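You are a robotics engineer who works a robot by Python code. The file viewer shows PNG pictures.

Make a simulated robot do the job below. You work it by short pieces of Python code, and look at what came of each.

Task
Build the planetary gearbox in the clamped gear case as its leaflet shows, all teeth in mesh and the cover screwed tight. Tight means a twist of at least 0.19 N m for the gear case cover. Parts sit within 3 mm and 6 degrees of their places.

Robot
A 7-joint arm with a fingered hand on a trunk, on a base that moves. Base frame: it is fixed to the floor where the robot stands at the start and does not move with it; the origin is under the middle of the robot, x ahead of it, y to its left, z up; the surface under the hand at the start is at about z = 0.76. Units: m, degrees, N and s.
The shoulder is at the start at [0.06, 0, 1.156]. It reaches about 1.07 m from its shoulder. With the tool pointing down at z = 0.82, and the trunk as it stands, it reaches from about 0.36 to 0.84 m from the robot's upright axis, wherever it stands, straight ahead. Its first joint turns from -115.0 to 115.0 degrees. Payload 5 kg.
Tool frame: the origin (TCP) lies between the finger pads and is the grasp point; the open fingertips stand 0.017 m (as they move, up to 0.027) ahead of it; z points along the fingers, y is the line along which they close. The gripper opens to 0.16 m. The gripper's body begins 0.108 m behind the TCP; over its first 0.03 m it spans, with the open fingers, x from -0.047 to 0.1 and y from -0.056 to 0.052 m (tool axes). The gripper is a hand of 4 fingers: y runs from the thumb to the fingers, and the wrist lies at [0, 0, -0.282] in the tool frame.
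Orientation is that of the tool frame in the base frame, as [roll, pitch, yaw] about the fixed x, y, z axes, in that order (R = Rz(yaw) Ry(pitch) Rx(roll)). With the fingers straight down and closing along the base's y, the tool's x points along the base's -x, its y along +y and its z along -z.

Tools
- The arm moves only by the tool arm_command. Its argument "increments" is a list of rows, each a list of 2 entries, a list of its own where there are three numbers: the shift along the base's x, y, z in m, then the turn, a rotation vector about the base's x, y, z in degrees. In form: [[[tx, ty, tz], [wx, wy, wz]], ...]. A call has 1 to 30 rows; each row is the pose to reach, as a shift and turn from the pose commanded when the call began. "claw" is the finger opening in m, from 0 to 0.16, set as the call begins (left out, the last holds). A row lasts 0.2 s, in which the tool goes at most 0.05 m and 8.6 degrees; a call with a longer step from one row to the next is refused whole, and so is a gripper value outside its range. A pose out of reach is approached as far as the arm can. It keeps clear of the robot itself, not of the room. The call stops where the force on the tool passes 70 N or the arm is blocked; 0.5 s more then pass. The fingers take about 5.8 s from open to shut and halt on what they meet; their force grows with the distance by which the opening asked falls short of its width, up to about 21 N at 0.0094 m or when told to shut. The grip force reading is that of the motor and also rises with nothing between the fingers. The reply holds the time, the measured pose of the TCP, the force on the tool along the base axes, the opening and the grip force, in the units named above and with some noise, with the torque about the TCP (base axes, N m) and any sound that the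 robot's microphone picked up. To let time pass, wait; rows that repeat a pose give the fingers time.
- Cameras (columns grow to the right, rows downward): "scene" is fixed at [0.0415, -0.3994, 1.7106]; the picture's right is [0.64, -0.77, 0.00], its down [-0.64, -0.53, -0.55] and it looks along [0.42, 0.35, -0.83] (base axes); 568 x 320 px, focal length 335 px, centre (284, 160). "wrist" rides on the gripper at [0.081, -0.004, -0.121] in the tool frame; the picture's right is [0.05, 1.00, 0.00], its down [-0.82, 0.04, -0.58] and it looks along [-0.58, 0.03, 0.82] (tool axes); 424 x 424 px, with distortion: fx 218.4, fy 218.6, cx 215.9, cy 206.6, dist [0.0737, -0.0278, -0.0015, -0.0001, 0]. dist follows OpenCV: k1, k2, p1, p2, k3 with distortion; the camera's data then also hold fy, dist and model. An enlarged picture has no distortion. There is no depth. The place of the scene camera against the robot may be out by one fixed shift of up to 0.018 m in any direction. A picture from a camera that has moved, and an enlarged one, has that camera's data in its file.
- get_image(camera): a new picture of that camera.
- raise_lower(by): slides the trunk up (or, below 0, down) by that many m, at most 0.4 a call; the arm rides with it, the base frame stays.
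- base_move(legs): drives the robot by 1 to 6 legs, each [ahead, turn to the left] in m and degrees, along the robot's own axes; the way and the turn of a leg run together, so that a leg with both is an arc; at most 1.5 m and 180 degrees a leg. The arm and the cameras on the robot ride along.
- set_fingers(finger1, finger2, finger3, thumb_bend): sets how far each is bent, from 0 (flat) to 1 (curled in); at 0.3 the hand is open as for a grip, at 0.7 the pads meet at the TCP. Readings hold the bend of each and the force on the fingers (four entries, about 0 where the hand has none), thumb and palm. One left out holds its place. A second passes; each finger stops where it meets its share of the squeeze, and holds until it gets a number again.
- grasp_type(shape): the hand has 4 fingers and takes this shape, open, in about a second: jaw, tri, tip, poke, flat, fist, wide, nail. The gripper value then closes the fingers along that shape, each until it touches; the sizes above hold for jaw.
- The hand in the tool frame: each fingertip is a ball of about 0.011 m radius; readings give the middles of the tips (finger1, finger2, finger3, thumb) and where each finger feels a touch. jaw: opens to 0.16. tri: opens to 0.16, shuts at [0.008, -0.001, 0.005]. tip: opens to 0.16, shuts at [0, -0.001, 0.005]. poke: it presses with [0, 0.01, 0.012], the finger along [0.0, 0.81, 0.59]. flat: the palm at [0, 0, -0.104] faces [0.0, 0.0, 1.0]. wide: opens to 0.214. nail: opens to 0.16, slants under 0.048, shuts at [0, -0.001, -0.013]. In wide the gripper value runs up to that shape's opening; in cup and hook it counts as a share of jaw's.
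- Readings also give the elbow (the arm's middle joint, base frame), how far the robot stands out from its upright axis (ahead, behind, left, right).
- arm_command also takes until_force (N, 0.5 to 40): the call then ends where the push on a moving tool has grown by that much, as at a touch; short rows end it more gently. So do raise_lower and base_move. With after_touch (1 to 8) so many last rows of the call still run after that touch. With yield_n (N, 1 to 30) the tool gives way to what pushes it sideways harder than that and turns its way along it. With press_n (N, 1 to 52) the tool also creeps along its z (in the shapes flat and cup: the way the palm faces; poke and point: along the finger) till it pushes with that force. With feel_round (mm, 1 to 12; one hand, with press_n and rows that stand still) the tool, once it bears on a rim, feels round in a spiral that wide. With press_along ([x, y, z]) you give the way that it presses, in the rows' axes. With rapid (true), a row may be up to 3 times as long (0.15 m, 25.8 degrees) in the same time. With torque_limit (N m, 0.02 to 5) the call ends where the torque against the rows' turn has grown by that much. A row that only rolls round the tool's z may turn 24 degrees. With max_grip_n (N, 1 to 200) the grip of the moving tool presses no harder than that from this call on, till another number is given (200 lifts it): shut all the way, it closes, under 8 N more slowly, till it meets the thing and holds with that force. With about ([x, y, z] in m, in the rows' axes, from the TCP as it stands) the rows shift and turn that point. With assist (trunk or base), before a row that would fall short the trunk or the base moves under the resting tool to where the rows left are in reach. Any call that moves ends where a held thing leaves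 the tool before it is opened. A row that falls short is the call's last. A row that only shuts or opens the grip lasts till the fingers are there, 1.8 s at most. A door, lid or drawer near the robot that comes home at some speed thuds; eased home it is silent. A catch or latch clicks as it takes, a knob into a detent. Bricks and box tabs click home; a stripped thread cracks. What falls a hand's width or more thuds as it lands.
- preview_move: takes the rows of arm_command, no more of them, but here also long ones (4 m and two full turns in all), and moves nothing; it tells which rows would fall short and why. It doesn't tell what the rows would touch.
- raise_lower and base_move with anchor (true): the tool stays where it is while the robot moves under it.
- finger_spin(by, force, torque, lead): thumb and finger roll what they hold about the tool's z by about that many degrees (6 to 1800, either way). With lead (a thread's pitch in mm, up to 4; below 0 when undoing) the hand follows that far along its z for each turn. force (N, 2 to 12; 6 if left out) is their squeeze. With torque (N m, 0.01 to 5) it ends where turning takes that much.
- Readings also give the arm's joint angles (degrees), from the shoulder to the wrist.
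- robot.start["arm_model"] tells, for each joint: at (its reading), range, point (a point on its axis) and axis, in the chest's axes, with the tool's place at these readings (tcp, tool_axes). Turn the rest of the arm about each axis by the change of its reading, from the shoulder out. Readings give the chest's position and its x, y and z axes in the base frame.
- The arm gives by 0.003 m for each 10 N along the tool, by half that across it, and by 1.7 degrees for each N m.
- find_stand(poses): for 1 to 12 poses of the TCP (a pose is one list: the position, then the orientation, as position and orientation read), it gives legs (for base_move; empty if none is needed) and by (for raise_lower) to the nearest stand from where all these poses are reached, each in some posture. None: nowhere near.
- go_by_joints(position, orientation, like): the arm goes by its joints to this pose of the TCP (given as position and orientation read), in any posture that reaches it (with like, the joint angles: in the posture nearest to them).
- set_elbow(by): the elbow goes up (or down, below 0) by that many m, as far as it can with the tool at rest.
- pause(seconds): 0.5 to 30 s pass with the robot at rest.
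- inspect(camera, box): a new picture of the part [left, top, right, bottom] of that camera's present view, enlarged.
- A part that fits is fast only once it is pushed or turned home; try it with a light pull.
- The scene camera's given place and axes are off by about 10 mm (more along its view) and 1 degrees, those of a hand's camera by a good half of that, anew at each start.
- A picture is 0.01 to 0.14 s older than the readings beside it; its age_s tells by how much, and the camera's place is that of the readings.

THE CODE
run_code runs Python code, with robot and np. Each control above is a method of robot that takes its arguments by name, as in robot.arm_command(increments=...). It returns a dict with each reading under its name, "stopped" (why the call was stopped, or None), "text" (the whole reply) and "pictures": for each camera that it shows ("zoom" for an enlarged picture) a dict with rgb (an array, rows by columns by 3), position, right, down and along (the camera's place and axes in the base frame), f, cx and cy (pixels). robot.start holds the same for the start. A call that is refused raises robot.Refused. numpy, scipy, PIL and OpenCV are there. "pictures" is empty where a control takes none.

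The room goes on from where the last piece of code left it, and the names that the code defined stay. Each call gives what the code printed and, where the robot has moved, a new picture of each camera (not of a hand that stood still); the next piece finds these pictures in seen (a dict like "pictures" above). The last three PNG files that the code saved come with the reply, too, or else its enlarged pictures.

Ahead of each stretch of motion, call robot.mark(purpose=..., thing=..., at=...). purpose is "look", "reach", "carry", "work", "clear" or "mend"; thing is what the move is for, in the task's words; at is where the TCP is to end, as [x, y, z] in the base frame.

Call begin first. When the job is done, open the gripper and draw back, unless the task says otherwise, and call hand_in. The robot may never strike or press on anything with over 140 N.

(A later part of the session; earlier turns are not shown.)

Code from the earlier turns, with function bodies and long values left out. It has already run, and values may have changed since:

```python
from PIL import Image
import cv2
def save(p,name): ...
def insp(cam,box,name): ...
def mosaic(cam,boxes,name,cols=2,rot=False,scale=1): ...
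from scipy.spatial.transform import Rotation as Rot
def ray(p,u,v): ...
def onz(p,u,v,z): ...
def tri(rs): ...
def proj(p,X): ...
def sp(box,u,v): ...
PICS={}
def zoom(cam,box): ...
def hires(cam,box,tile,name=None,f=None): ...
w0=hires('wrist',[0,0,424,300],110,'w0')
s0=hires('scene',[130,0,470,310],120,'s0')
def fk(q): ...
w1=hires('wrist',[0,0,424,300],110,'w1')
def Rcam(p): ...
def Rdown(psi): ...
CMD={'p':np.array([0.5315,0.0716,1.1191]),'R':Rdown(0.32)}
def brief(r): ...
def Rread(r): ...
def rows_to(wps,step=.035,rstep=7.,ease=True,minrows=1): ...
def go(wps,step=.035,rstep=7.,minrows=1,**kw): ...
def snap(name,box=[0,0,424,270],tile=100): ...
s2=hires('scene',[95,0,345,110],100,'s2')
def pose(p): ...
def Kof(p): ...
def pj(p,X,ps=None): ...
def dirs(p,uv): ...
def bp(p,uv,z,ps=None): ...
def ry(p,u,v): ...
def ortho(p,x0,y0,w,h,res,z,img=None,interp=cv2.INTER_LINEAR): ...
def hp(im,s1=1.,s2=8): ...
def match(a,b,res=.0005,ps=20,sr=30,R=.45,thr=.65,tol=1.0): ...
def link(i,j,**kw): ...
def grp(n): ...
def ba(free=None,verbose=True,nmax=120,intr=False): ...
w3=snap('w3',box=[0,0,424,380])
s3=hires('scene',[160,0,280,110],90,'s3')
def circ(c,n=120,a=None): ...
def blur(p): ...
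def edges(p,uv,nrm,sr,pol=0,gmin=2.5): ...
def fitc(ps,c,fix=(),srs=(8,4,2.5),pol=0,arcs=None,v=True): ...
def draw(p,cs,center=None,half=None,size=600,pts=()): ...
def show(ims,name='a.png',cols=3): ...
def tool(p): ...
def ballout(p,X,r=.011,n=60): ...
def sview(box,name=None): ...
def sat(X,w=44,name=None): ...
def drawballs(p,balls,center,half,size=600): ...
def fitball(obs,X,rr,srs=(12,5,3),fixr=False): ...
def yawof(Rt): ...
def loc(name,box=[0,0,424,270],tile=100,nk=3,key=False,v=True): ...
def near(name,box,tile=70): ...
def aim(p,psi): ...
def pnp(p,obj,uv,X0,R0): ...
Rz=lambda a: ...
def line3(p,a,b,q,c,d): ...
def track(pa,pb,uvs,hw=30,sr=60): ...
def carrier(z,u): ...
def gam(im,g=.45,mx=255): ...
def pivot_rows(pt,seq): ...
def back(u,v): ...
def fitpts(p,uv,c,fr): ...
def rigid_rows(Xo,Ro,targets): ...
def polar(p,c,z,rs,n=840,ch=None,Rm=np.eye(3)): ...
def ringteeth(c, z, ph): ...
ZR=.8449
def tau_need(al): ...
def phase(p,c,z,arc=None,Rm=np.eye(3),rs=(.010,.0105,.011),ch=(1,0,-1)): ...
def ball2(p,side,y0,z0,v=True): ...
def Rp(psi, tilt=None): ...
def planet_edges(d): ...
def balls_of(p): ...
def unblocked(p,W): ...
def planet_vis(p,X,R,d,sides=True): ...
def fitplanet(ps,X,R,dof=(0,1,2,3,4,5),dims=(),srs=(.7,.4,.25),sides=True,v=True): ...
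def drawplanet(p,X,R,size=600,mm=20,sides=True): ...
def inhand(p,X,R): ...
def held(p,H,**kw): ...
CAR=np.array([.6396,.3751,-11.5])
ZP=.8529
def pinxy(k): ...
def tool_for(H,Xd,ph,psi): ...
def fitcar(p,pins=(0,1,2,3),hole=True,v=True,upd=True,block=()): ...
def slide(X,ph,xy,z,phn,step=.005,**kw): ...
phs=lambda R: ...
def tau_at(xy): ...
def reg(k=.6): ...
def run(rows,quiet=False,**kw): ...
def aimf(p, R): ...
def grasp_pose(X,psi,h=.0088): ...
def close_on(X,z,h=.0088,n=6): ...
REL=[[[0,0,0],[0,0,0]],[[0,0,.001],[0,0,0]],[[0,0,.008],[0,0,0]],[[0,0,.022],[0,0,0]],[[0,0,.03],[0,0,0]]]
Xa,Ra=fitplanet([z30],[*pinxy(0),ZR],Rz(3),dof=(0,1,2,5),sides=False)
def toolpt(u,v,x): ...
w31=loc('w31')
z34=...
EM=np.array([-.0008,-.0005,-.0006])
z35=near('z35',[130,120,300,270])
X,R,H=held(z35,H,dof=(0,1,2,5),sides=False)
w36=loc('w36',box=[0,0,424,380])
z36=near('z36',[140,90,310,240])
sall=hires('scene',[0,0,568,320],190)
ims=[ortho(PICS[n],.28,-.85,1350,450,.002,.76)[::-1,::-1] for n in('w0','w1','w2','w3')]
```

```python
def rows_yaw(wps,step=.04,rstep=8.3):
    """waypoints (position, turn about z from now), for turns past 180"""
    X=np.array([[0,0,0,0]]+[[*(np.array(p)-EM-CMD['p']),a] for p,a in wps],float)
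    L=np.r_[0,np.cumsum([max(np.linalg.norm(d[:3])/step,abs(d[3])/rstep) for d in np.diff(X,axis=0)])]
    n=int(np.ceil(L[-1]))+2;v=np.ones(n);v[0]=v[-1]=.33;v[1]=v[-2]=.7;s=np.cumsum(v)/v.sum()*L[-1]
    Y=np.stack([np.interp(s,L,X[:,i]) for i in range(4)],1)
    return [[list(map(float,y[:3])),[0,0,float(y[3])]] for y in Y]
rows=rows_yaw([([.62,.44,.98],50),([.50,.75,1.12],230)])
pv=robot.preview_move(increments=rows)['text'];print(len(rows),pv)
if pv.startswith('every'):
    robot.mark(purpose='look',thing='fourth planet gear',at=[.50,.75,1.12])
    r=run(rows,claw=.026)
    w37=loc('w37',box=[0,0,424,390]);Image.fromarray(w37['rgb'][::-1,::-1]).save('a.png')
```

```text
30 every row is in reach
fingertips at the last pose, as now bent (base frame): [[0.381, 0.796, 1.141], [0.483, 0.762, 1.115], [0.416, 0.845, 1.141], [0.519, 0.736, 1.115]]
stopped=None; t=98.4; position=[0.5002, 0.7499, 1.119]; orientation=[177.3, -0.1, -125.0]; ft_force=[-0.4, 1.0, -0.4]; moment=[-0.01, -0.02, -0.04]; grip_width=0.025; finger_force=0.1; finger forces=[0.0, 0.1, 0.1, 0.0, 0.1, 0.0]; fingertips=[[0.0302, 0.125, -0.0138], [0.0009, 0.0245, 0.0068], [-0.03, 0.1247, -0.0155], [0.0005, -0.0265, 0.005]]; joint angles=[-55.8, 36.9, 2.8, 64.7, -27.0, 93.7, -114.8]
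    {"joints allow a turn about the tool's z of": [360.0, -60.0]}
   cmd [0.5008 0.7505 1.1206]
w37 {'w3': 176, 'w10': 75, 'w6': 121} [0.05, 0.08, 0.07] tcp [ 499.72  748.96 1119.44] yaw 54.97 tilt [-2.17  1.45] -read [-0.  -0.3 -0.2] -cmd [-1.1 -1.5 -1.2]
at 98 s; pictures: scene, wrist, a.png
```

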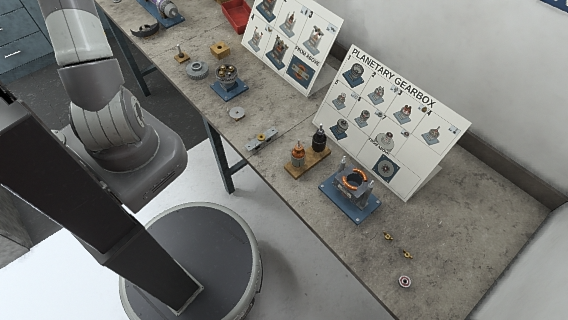

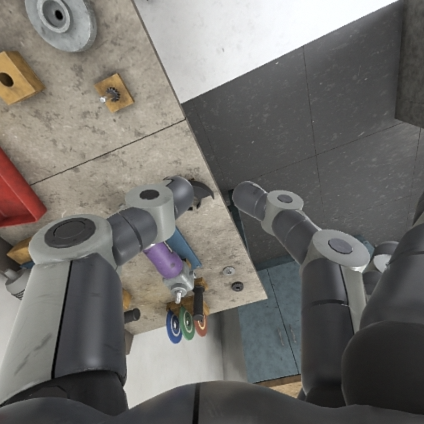

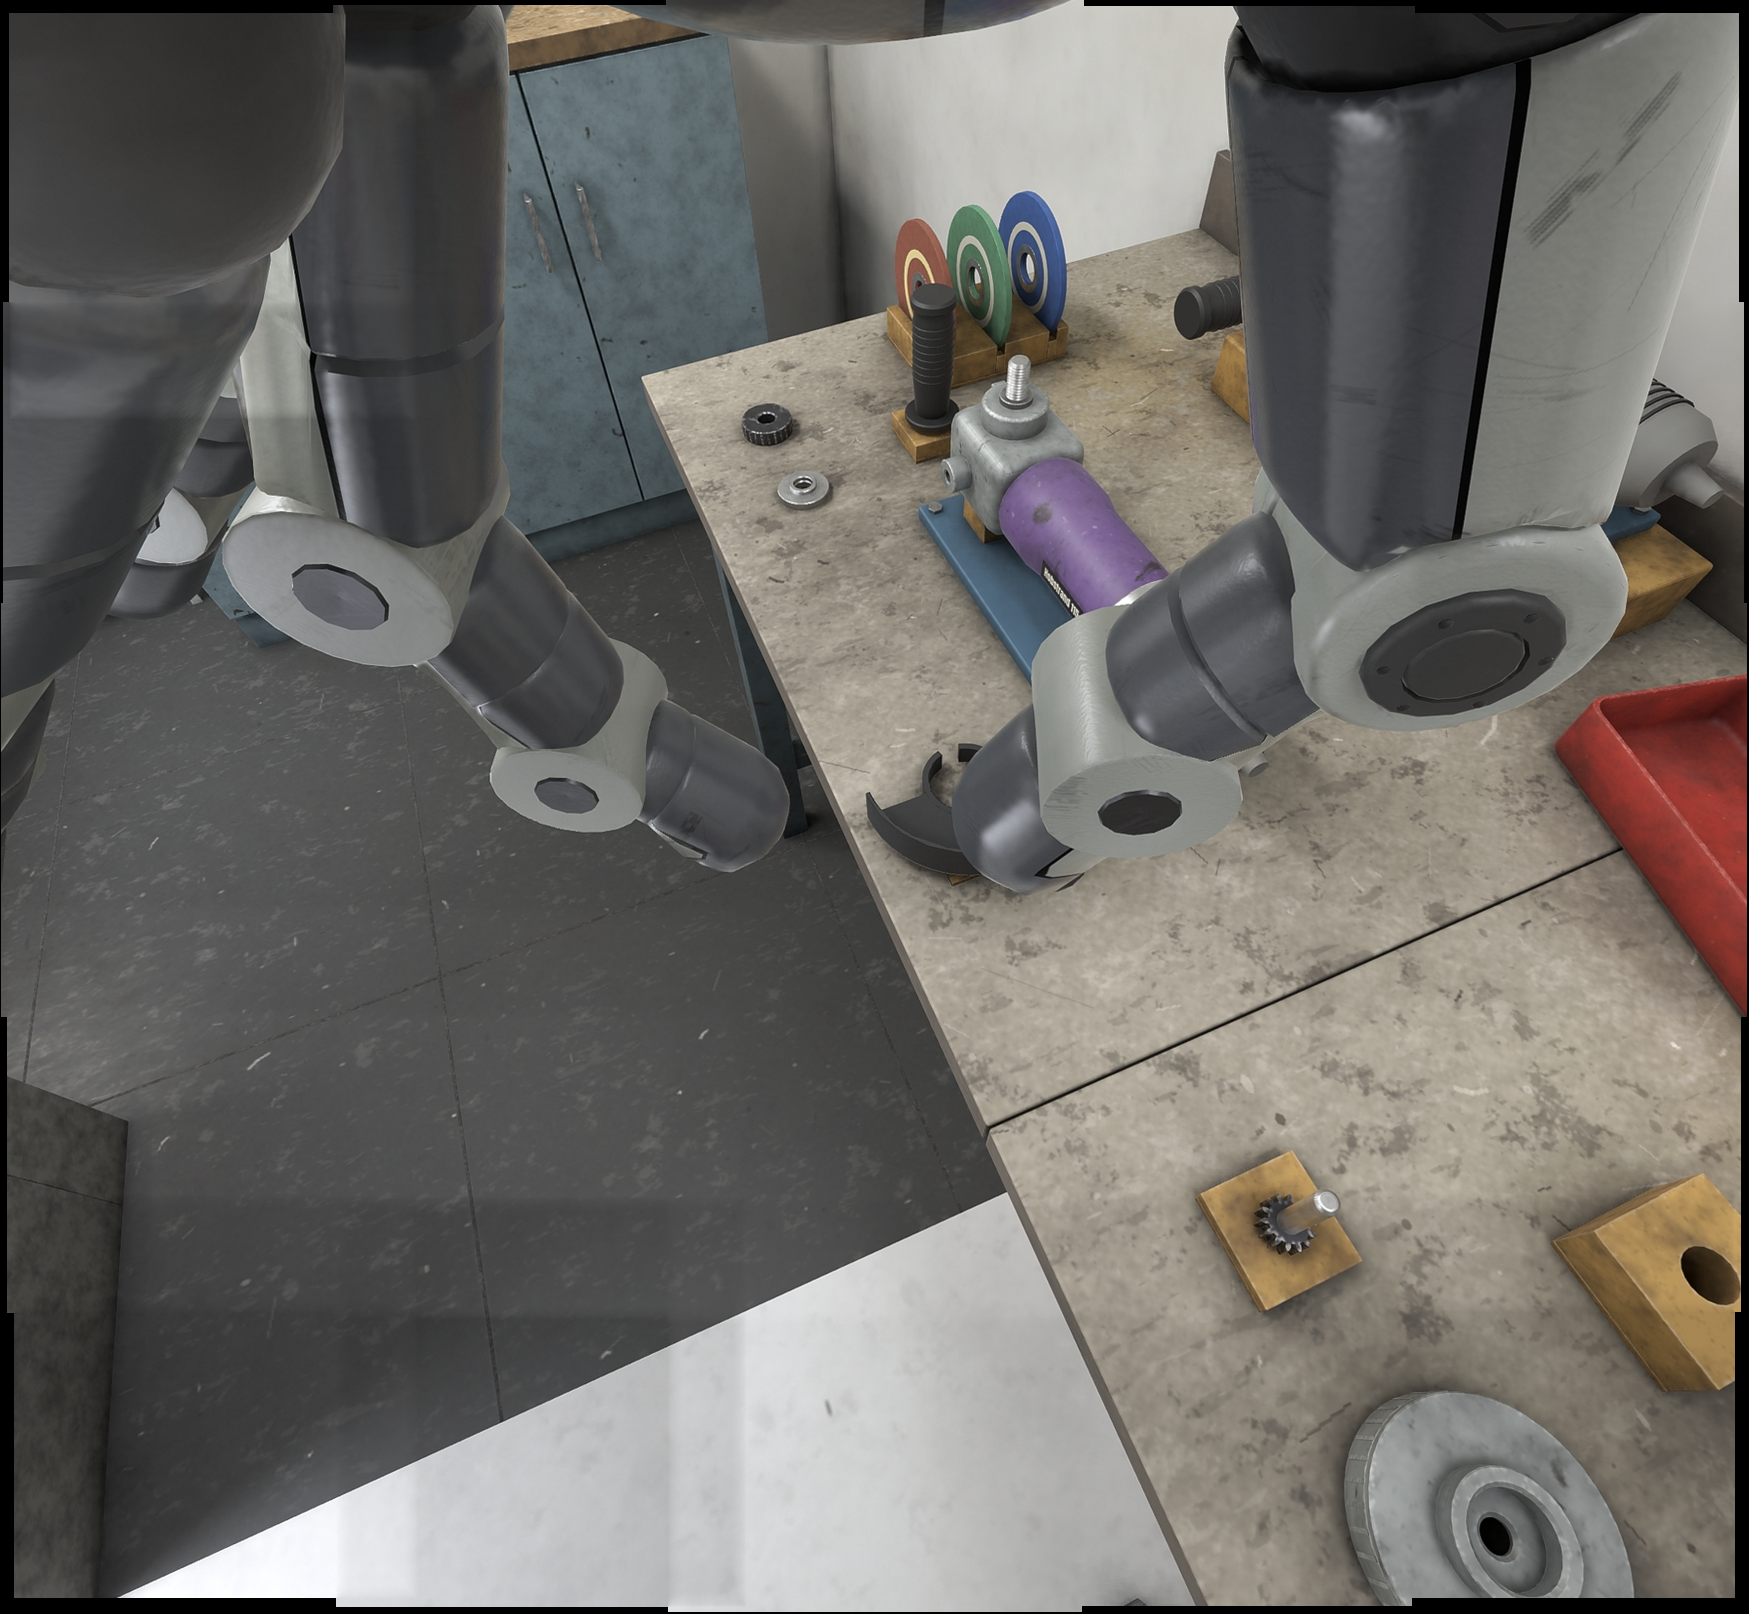

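```python
z=hires('wrist',[120,235,280,345],55);Image.fromarray(z['rgb'][::-1,::-1]).save('a.png')
ims=[]
for n,p in PICS.items():
    if n[0]!='w' or 'C' not in p or n in('w5','w8','w9','w14','w15','w17','w24','w35'): continue
    P=np.array([.6222,.535,.785]);dz=(P-p['C'])@p['Rw'][:,2]
    if dz<.05: continue
    u=pj(p,P)[0];Hh,W=p['rgb'].shape[:2]
    if 30<u[0]<W-30 and 30<u[1]<Hh-30:
        im=gam(draw(p,[],u,p['f']*.012/dz,280),.5,120).copy();cv2.putText(im,n,(5,20),0,.7,(255,0,0),2);ims.append(im)
show(ims,'b.png',6)
sm=hires('scene',[300,130,420,240],60);sm['C'],sm['Rw']=pose(s0)
show([ortho(p,.45,-.45,750,500,.0006,.77)[::-1,::-1] for p in(w0,w1,sm,w31)],'c.png',2)
```

```text
at 98 s; pictures: a.png, b.png, c.png
```

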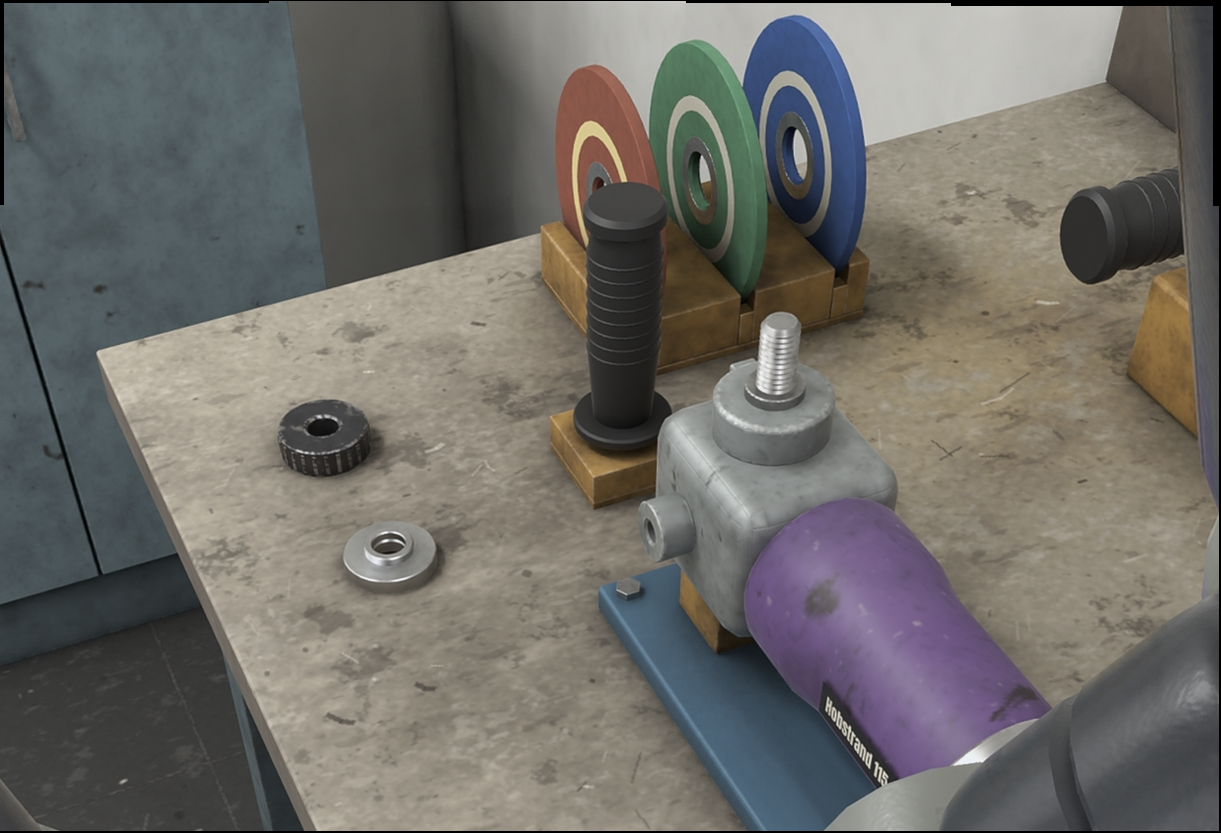

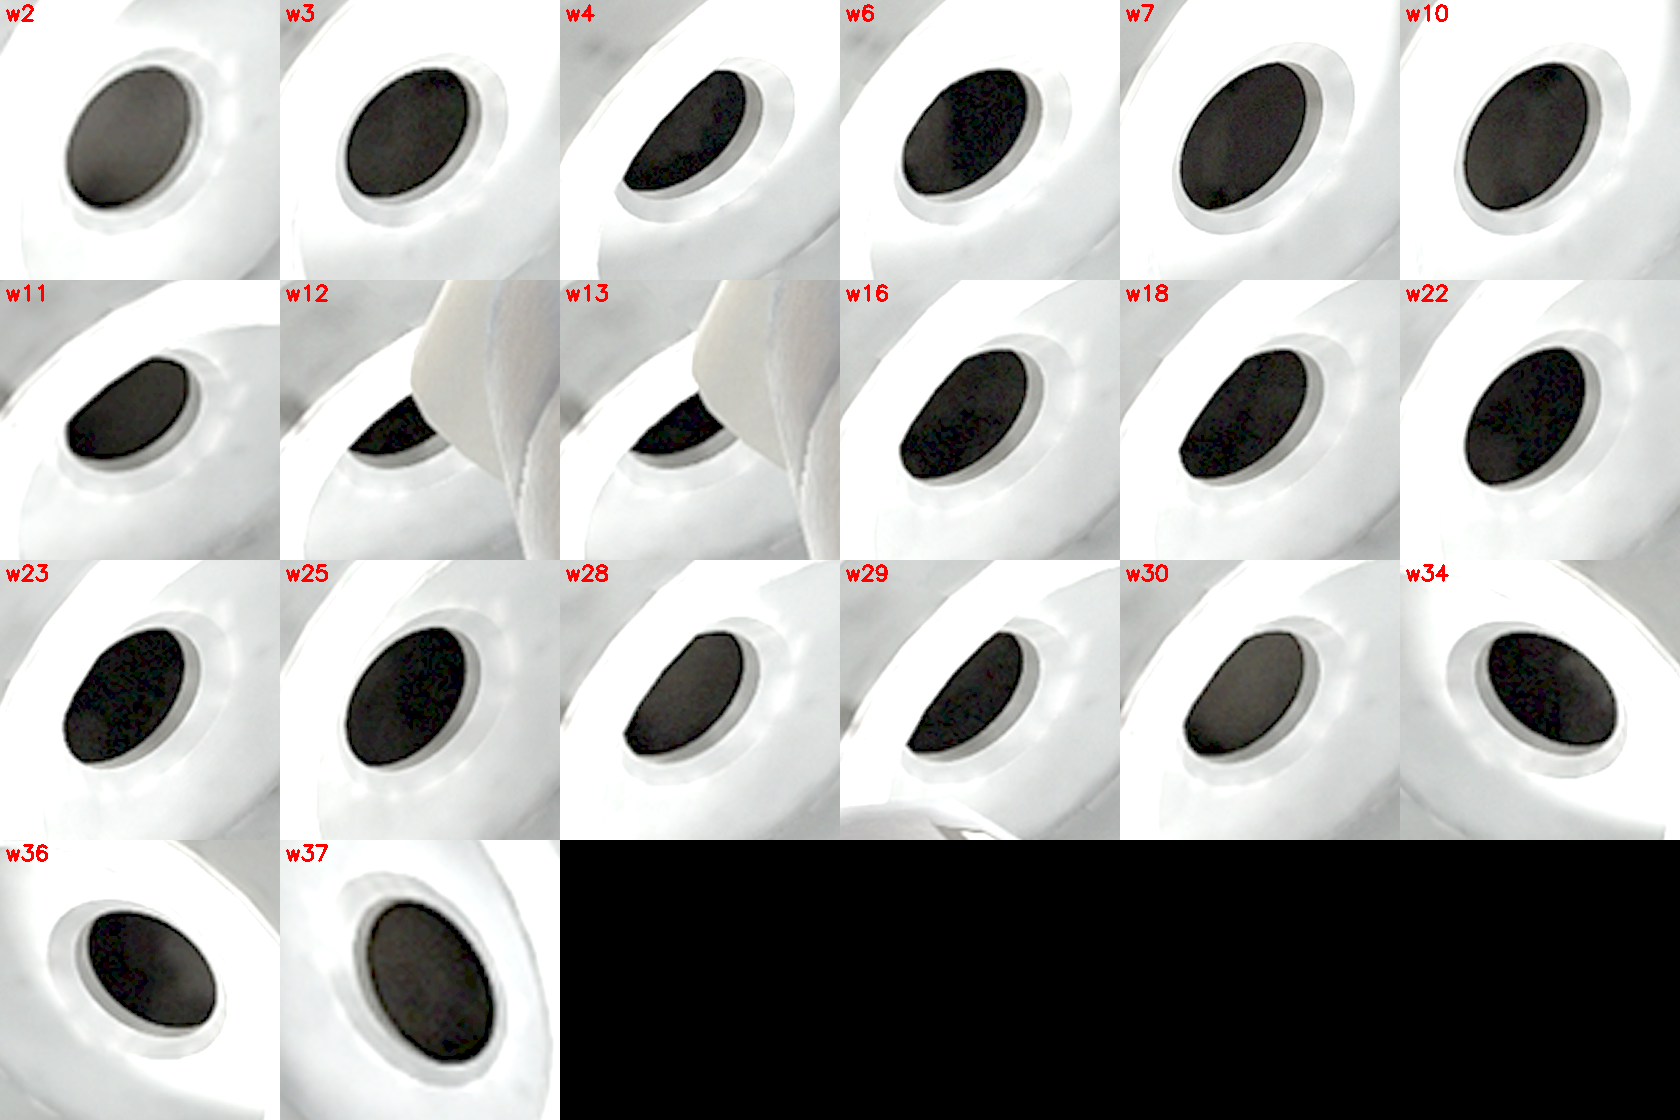

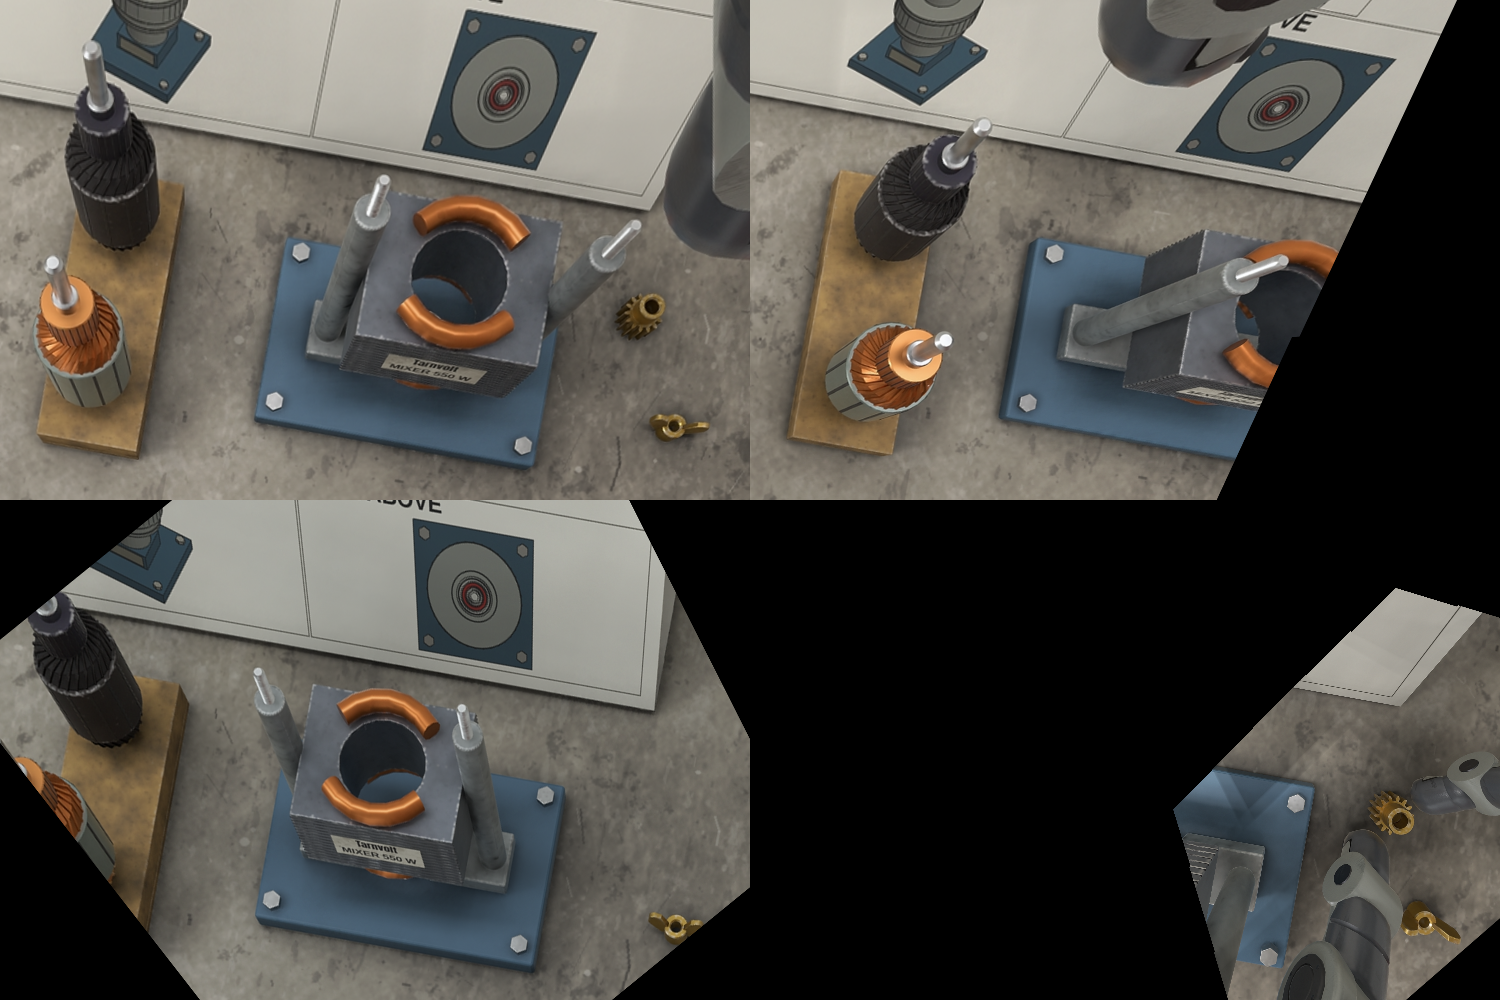

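```python
print('tray rim',tri([ry(w3,378,752),ry(s3,484,165)]),tri([ry(w37,1748-1592,1613-699),ry(s2,719,19)]))
Rl=Rdown(78)@Rot.from_euler('y',-10,degrees=True).as_matrix();print(Rl[:,2])
rows=rows_to([aimf([.76,.63,1.09],Rl)],step=.042)
pv=robot.preview_move(increments=rows)['text'];print(len(rows),pv)
if pv.startswith('every'):
    robot.mark(purpose='look',thing='fourth planet gear',at=[.76,.63,1.09])
    r=run(rows)
    w38=loc('w38',box=[0,0,424,390],key=True);Image.fromarray(w38['rgb'][::-1,::-1]).save('a.png')
```

```text
tray rim (array([0.8969, 0.5736, 0.8081]), [np.float64(0.00081781632270977), np.float64(0.0008178163227100563)]) (array([0.98  , 0.7533, 0.8032]), [np.float64(0.0008914371384756013), np.float64(0.0008914371384754774)])
[ 0.0361  0.1699 -0.9848]
9 every row is in reach
fingertips at the last pose, as now bent (base frame): [[0.631, 0.625, 1.1], [0.737, 0.636, 1.083], [0.644, 0.683, 1.11], [0.786, 0.624, 1.086]]
stopped=None; t=100.7; position=[0.7619, 0.63, 1.09]; orientation=[179.6, 9.9, -102.3]; ft_force=[-0.3, -0.4, 0.6]; moment=[0.02, 0.01, 0.02]; grip_width=0.025; finger_force=0.1; finger forces=[0.0, 0.0, 0.0, 0.1, 0.0, 0.1]; fingertips=[[0.0302, 0.125, -0.0138], [0.0009, 0.0245, 0.0068], [-0.03, 0.1247, -0.0155], [0.0005, -0.0265, 0.005]]; joint angles=[-30.7, 48.8, 6.2, 49.1, -24.1, 89.6, -159.6]
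    {"joints allow a turn about the tool's z of": [360.0, -20.0]}
   cmd [0.7608 0.6305 1.0906]
w38 {'w3': 288, 'w10': 104, 'w6': 208} [0.05, 0.08, 0.06] tcp [ 761.38  629.54 1089.95] yaw 77.68 tilt [1.86 9.7 ] -read [ 0.4 -0.3  0.2] -cmd [ 0.6 -1.  -0.7]
at 101 s; pictures: scene, wrist, a.png
```

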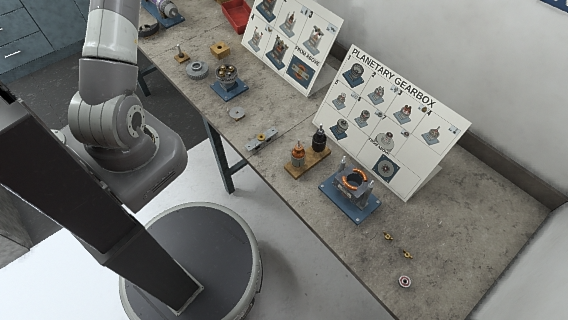

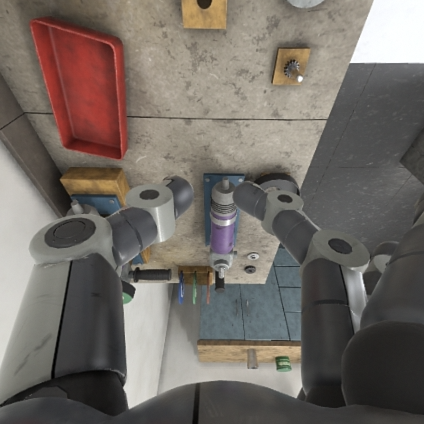

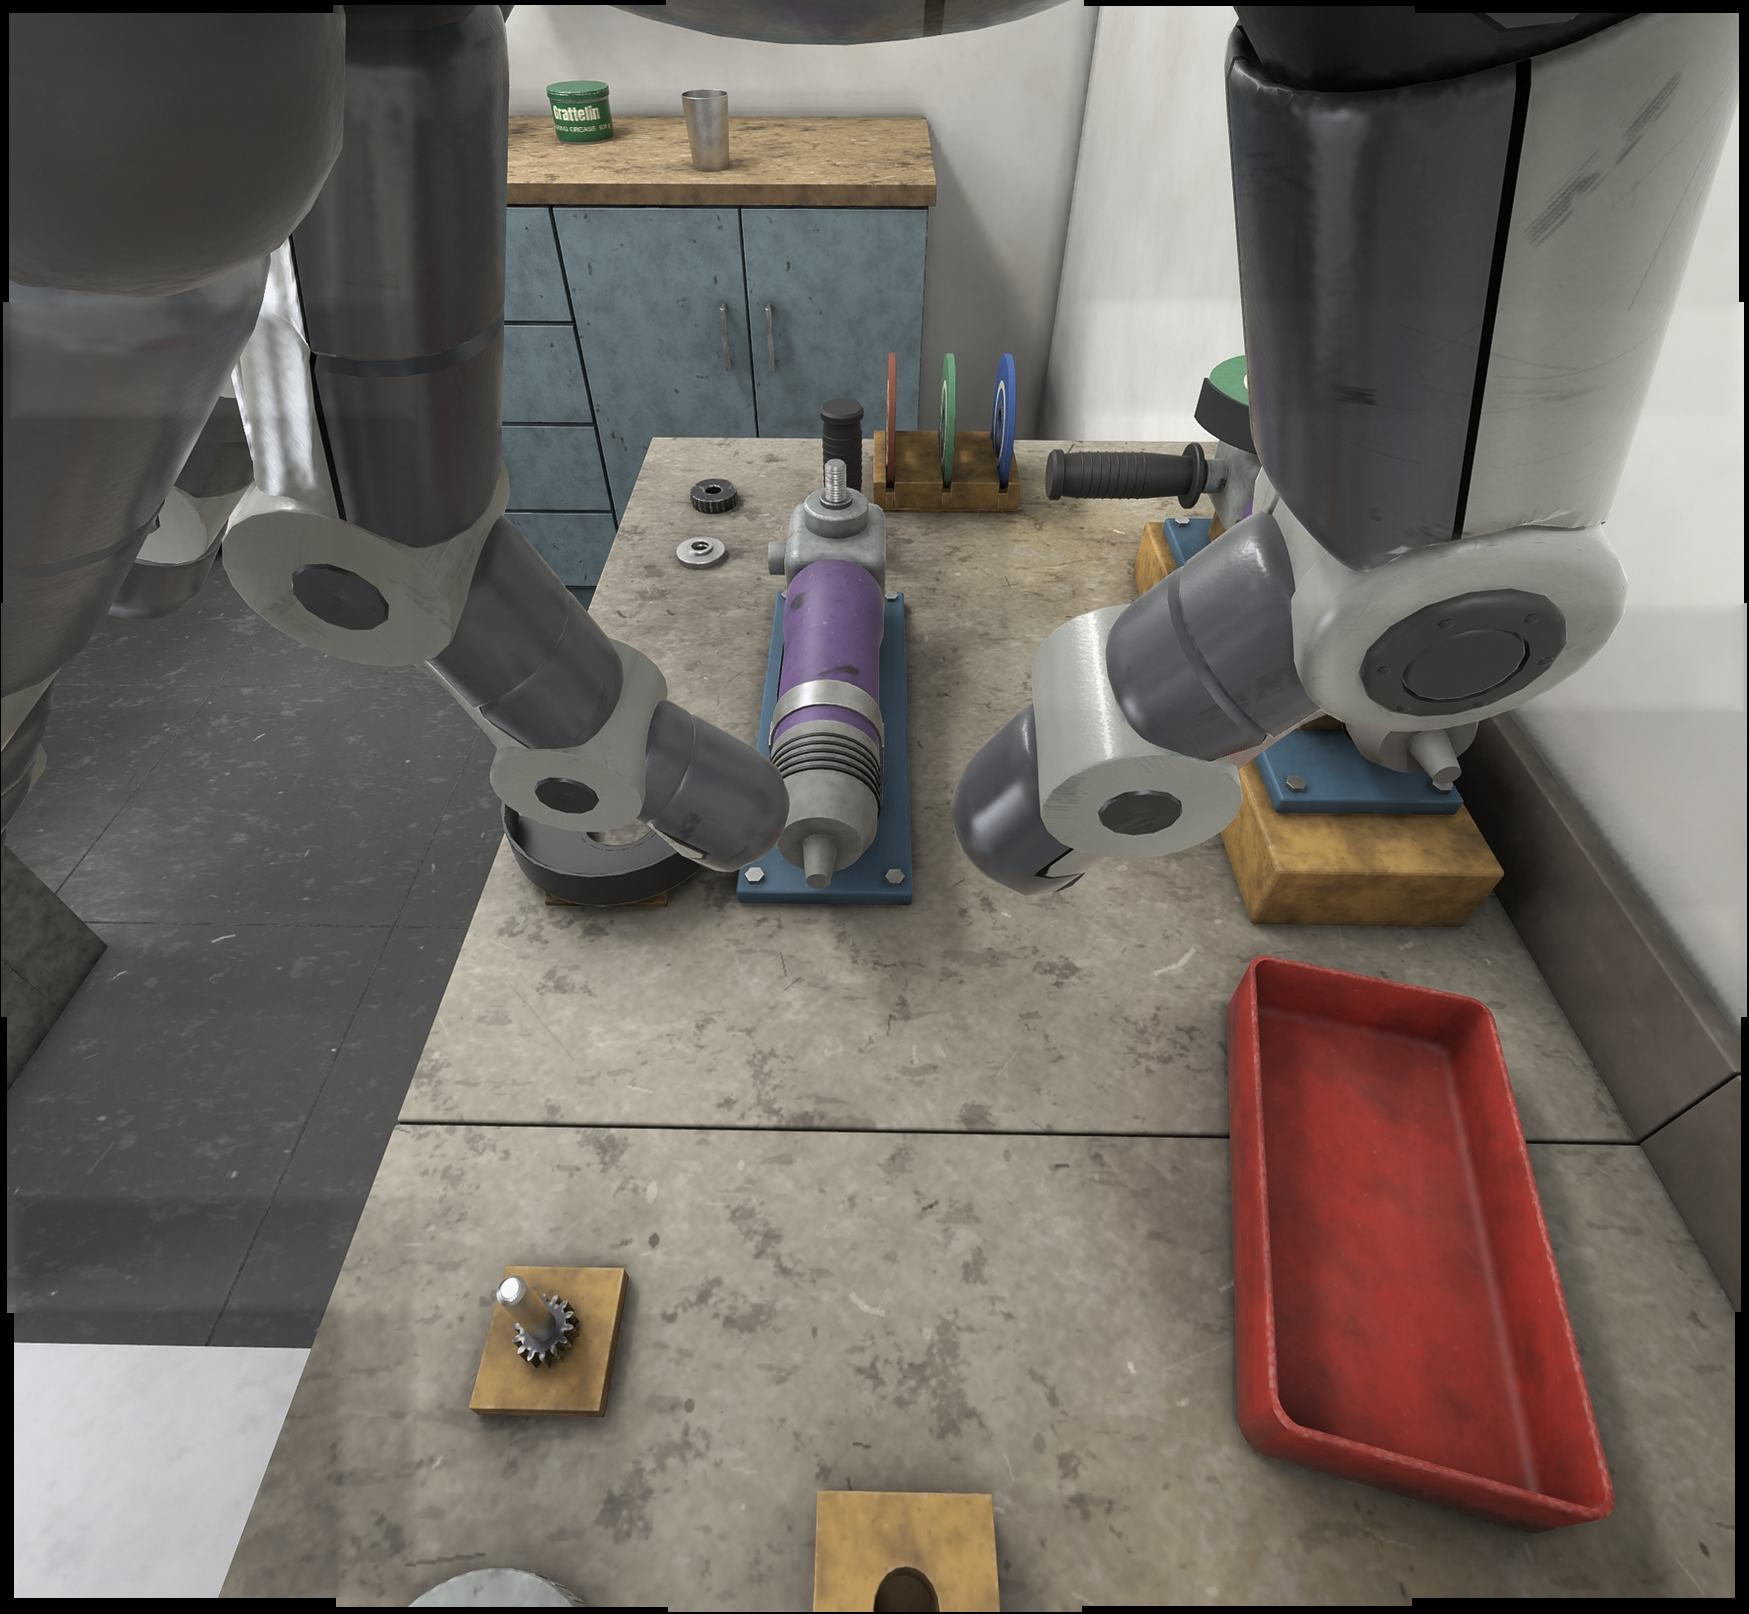

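```python
z=hires('wrist',[165,250,310,385],55);Image.fromarray(z['rgb'][::-1,::-1]).save('a.png')
Image.fromarray(w36['rgb'][::-1,::-1]).save('b.png')
show([cv2.resize(PICS[n]['rgb'][::-1,::-1],(870,560),interpolation=cv2.INTER_AREA) for n in('w19','w21','w26','w31','w11','w16')],'c.png',2)
```

```text
at 101 s; pictures: a.png, b.png, c.png
```

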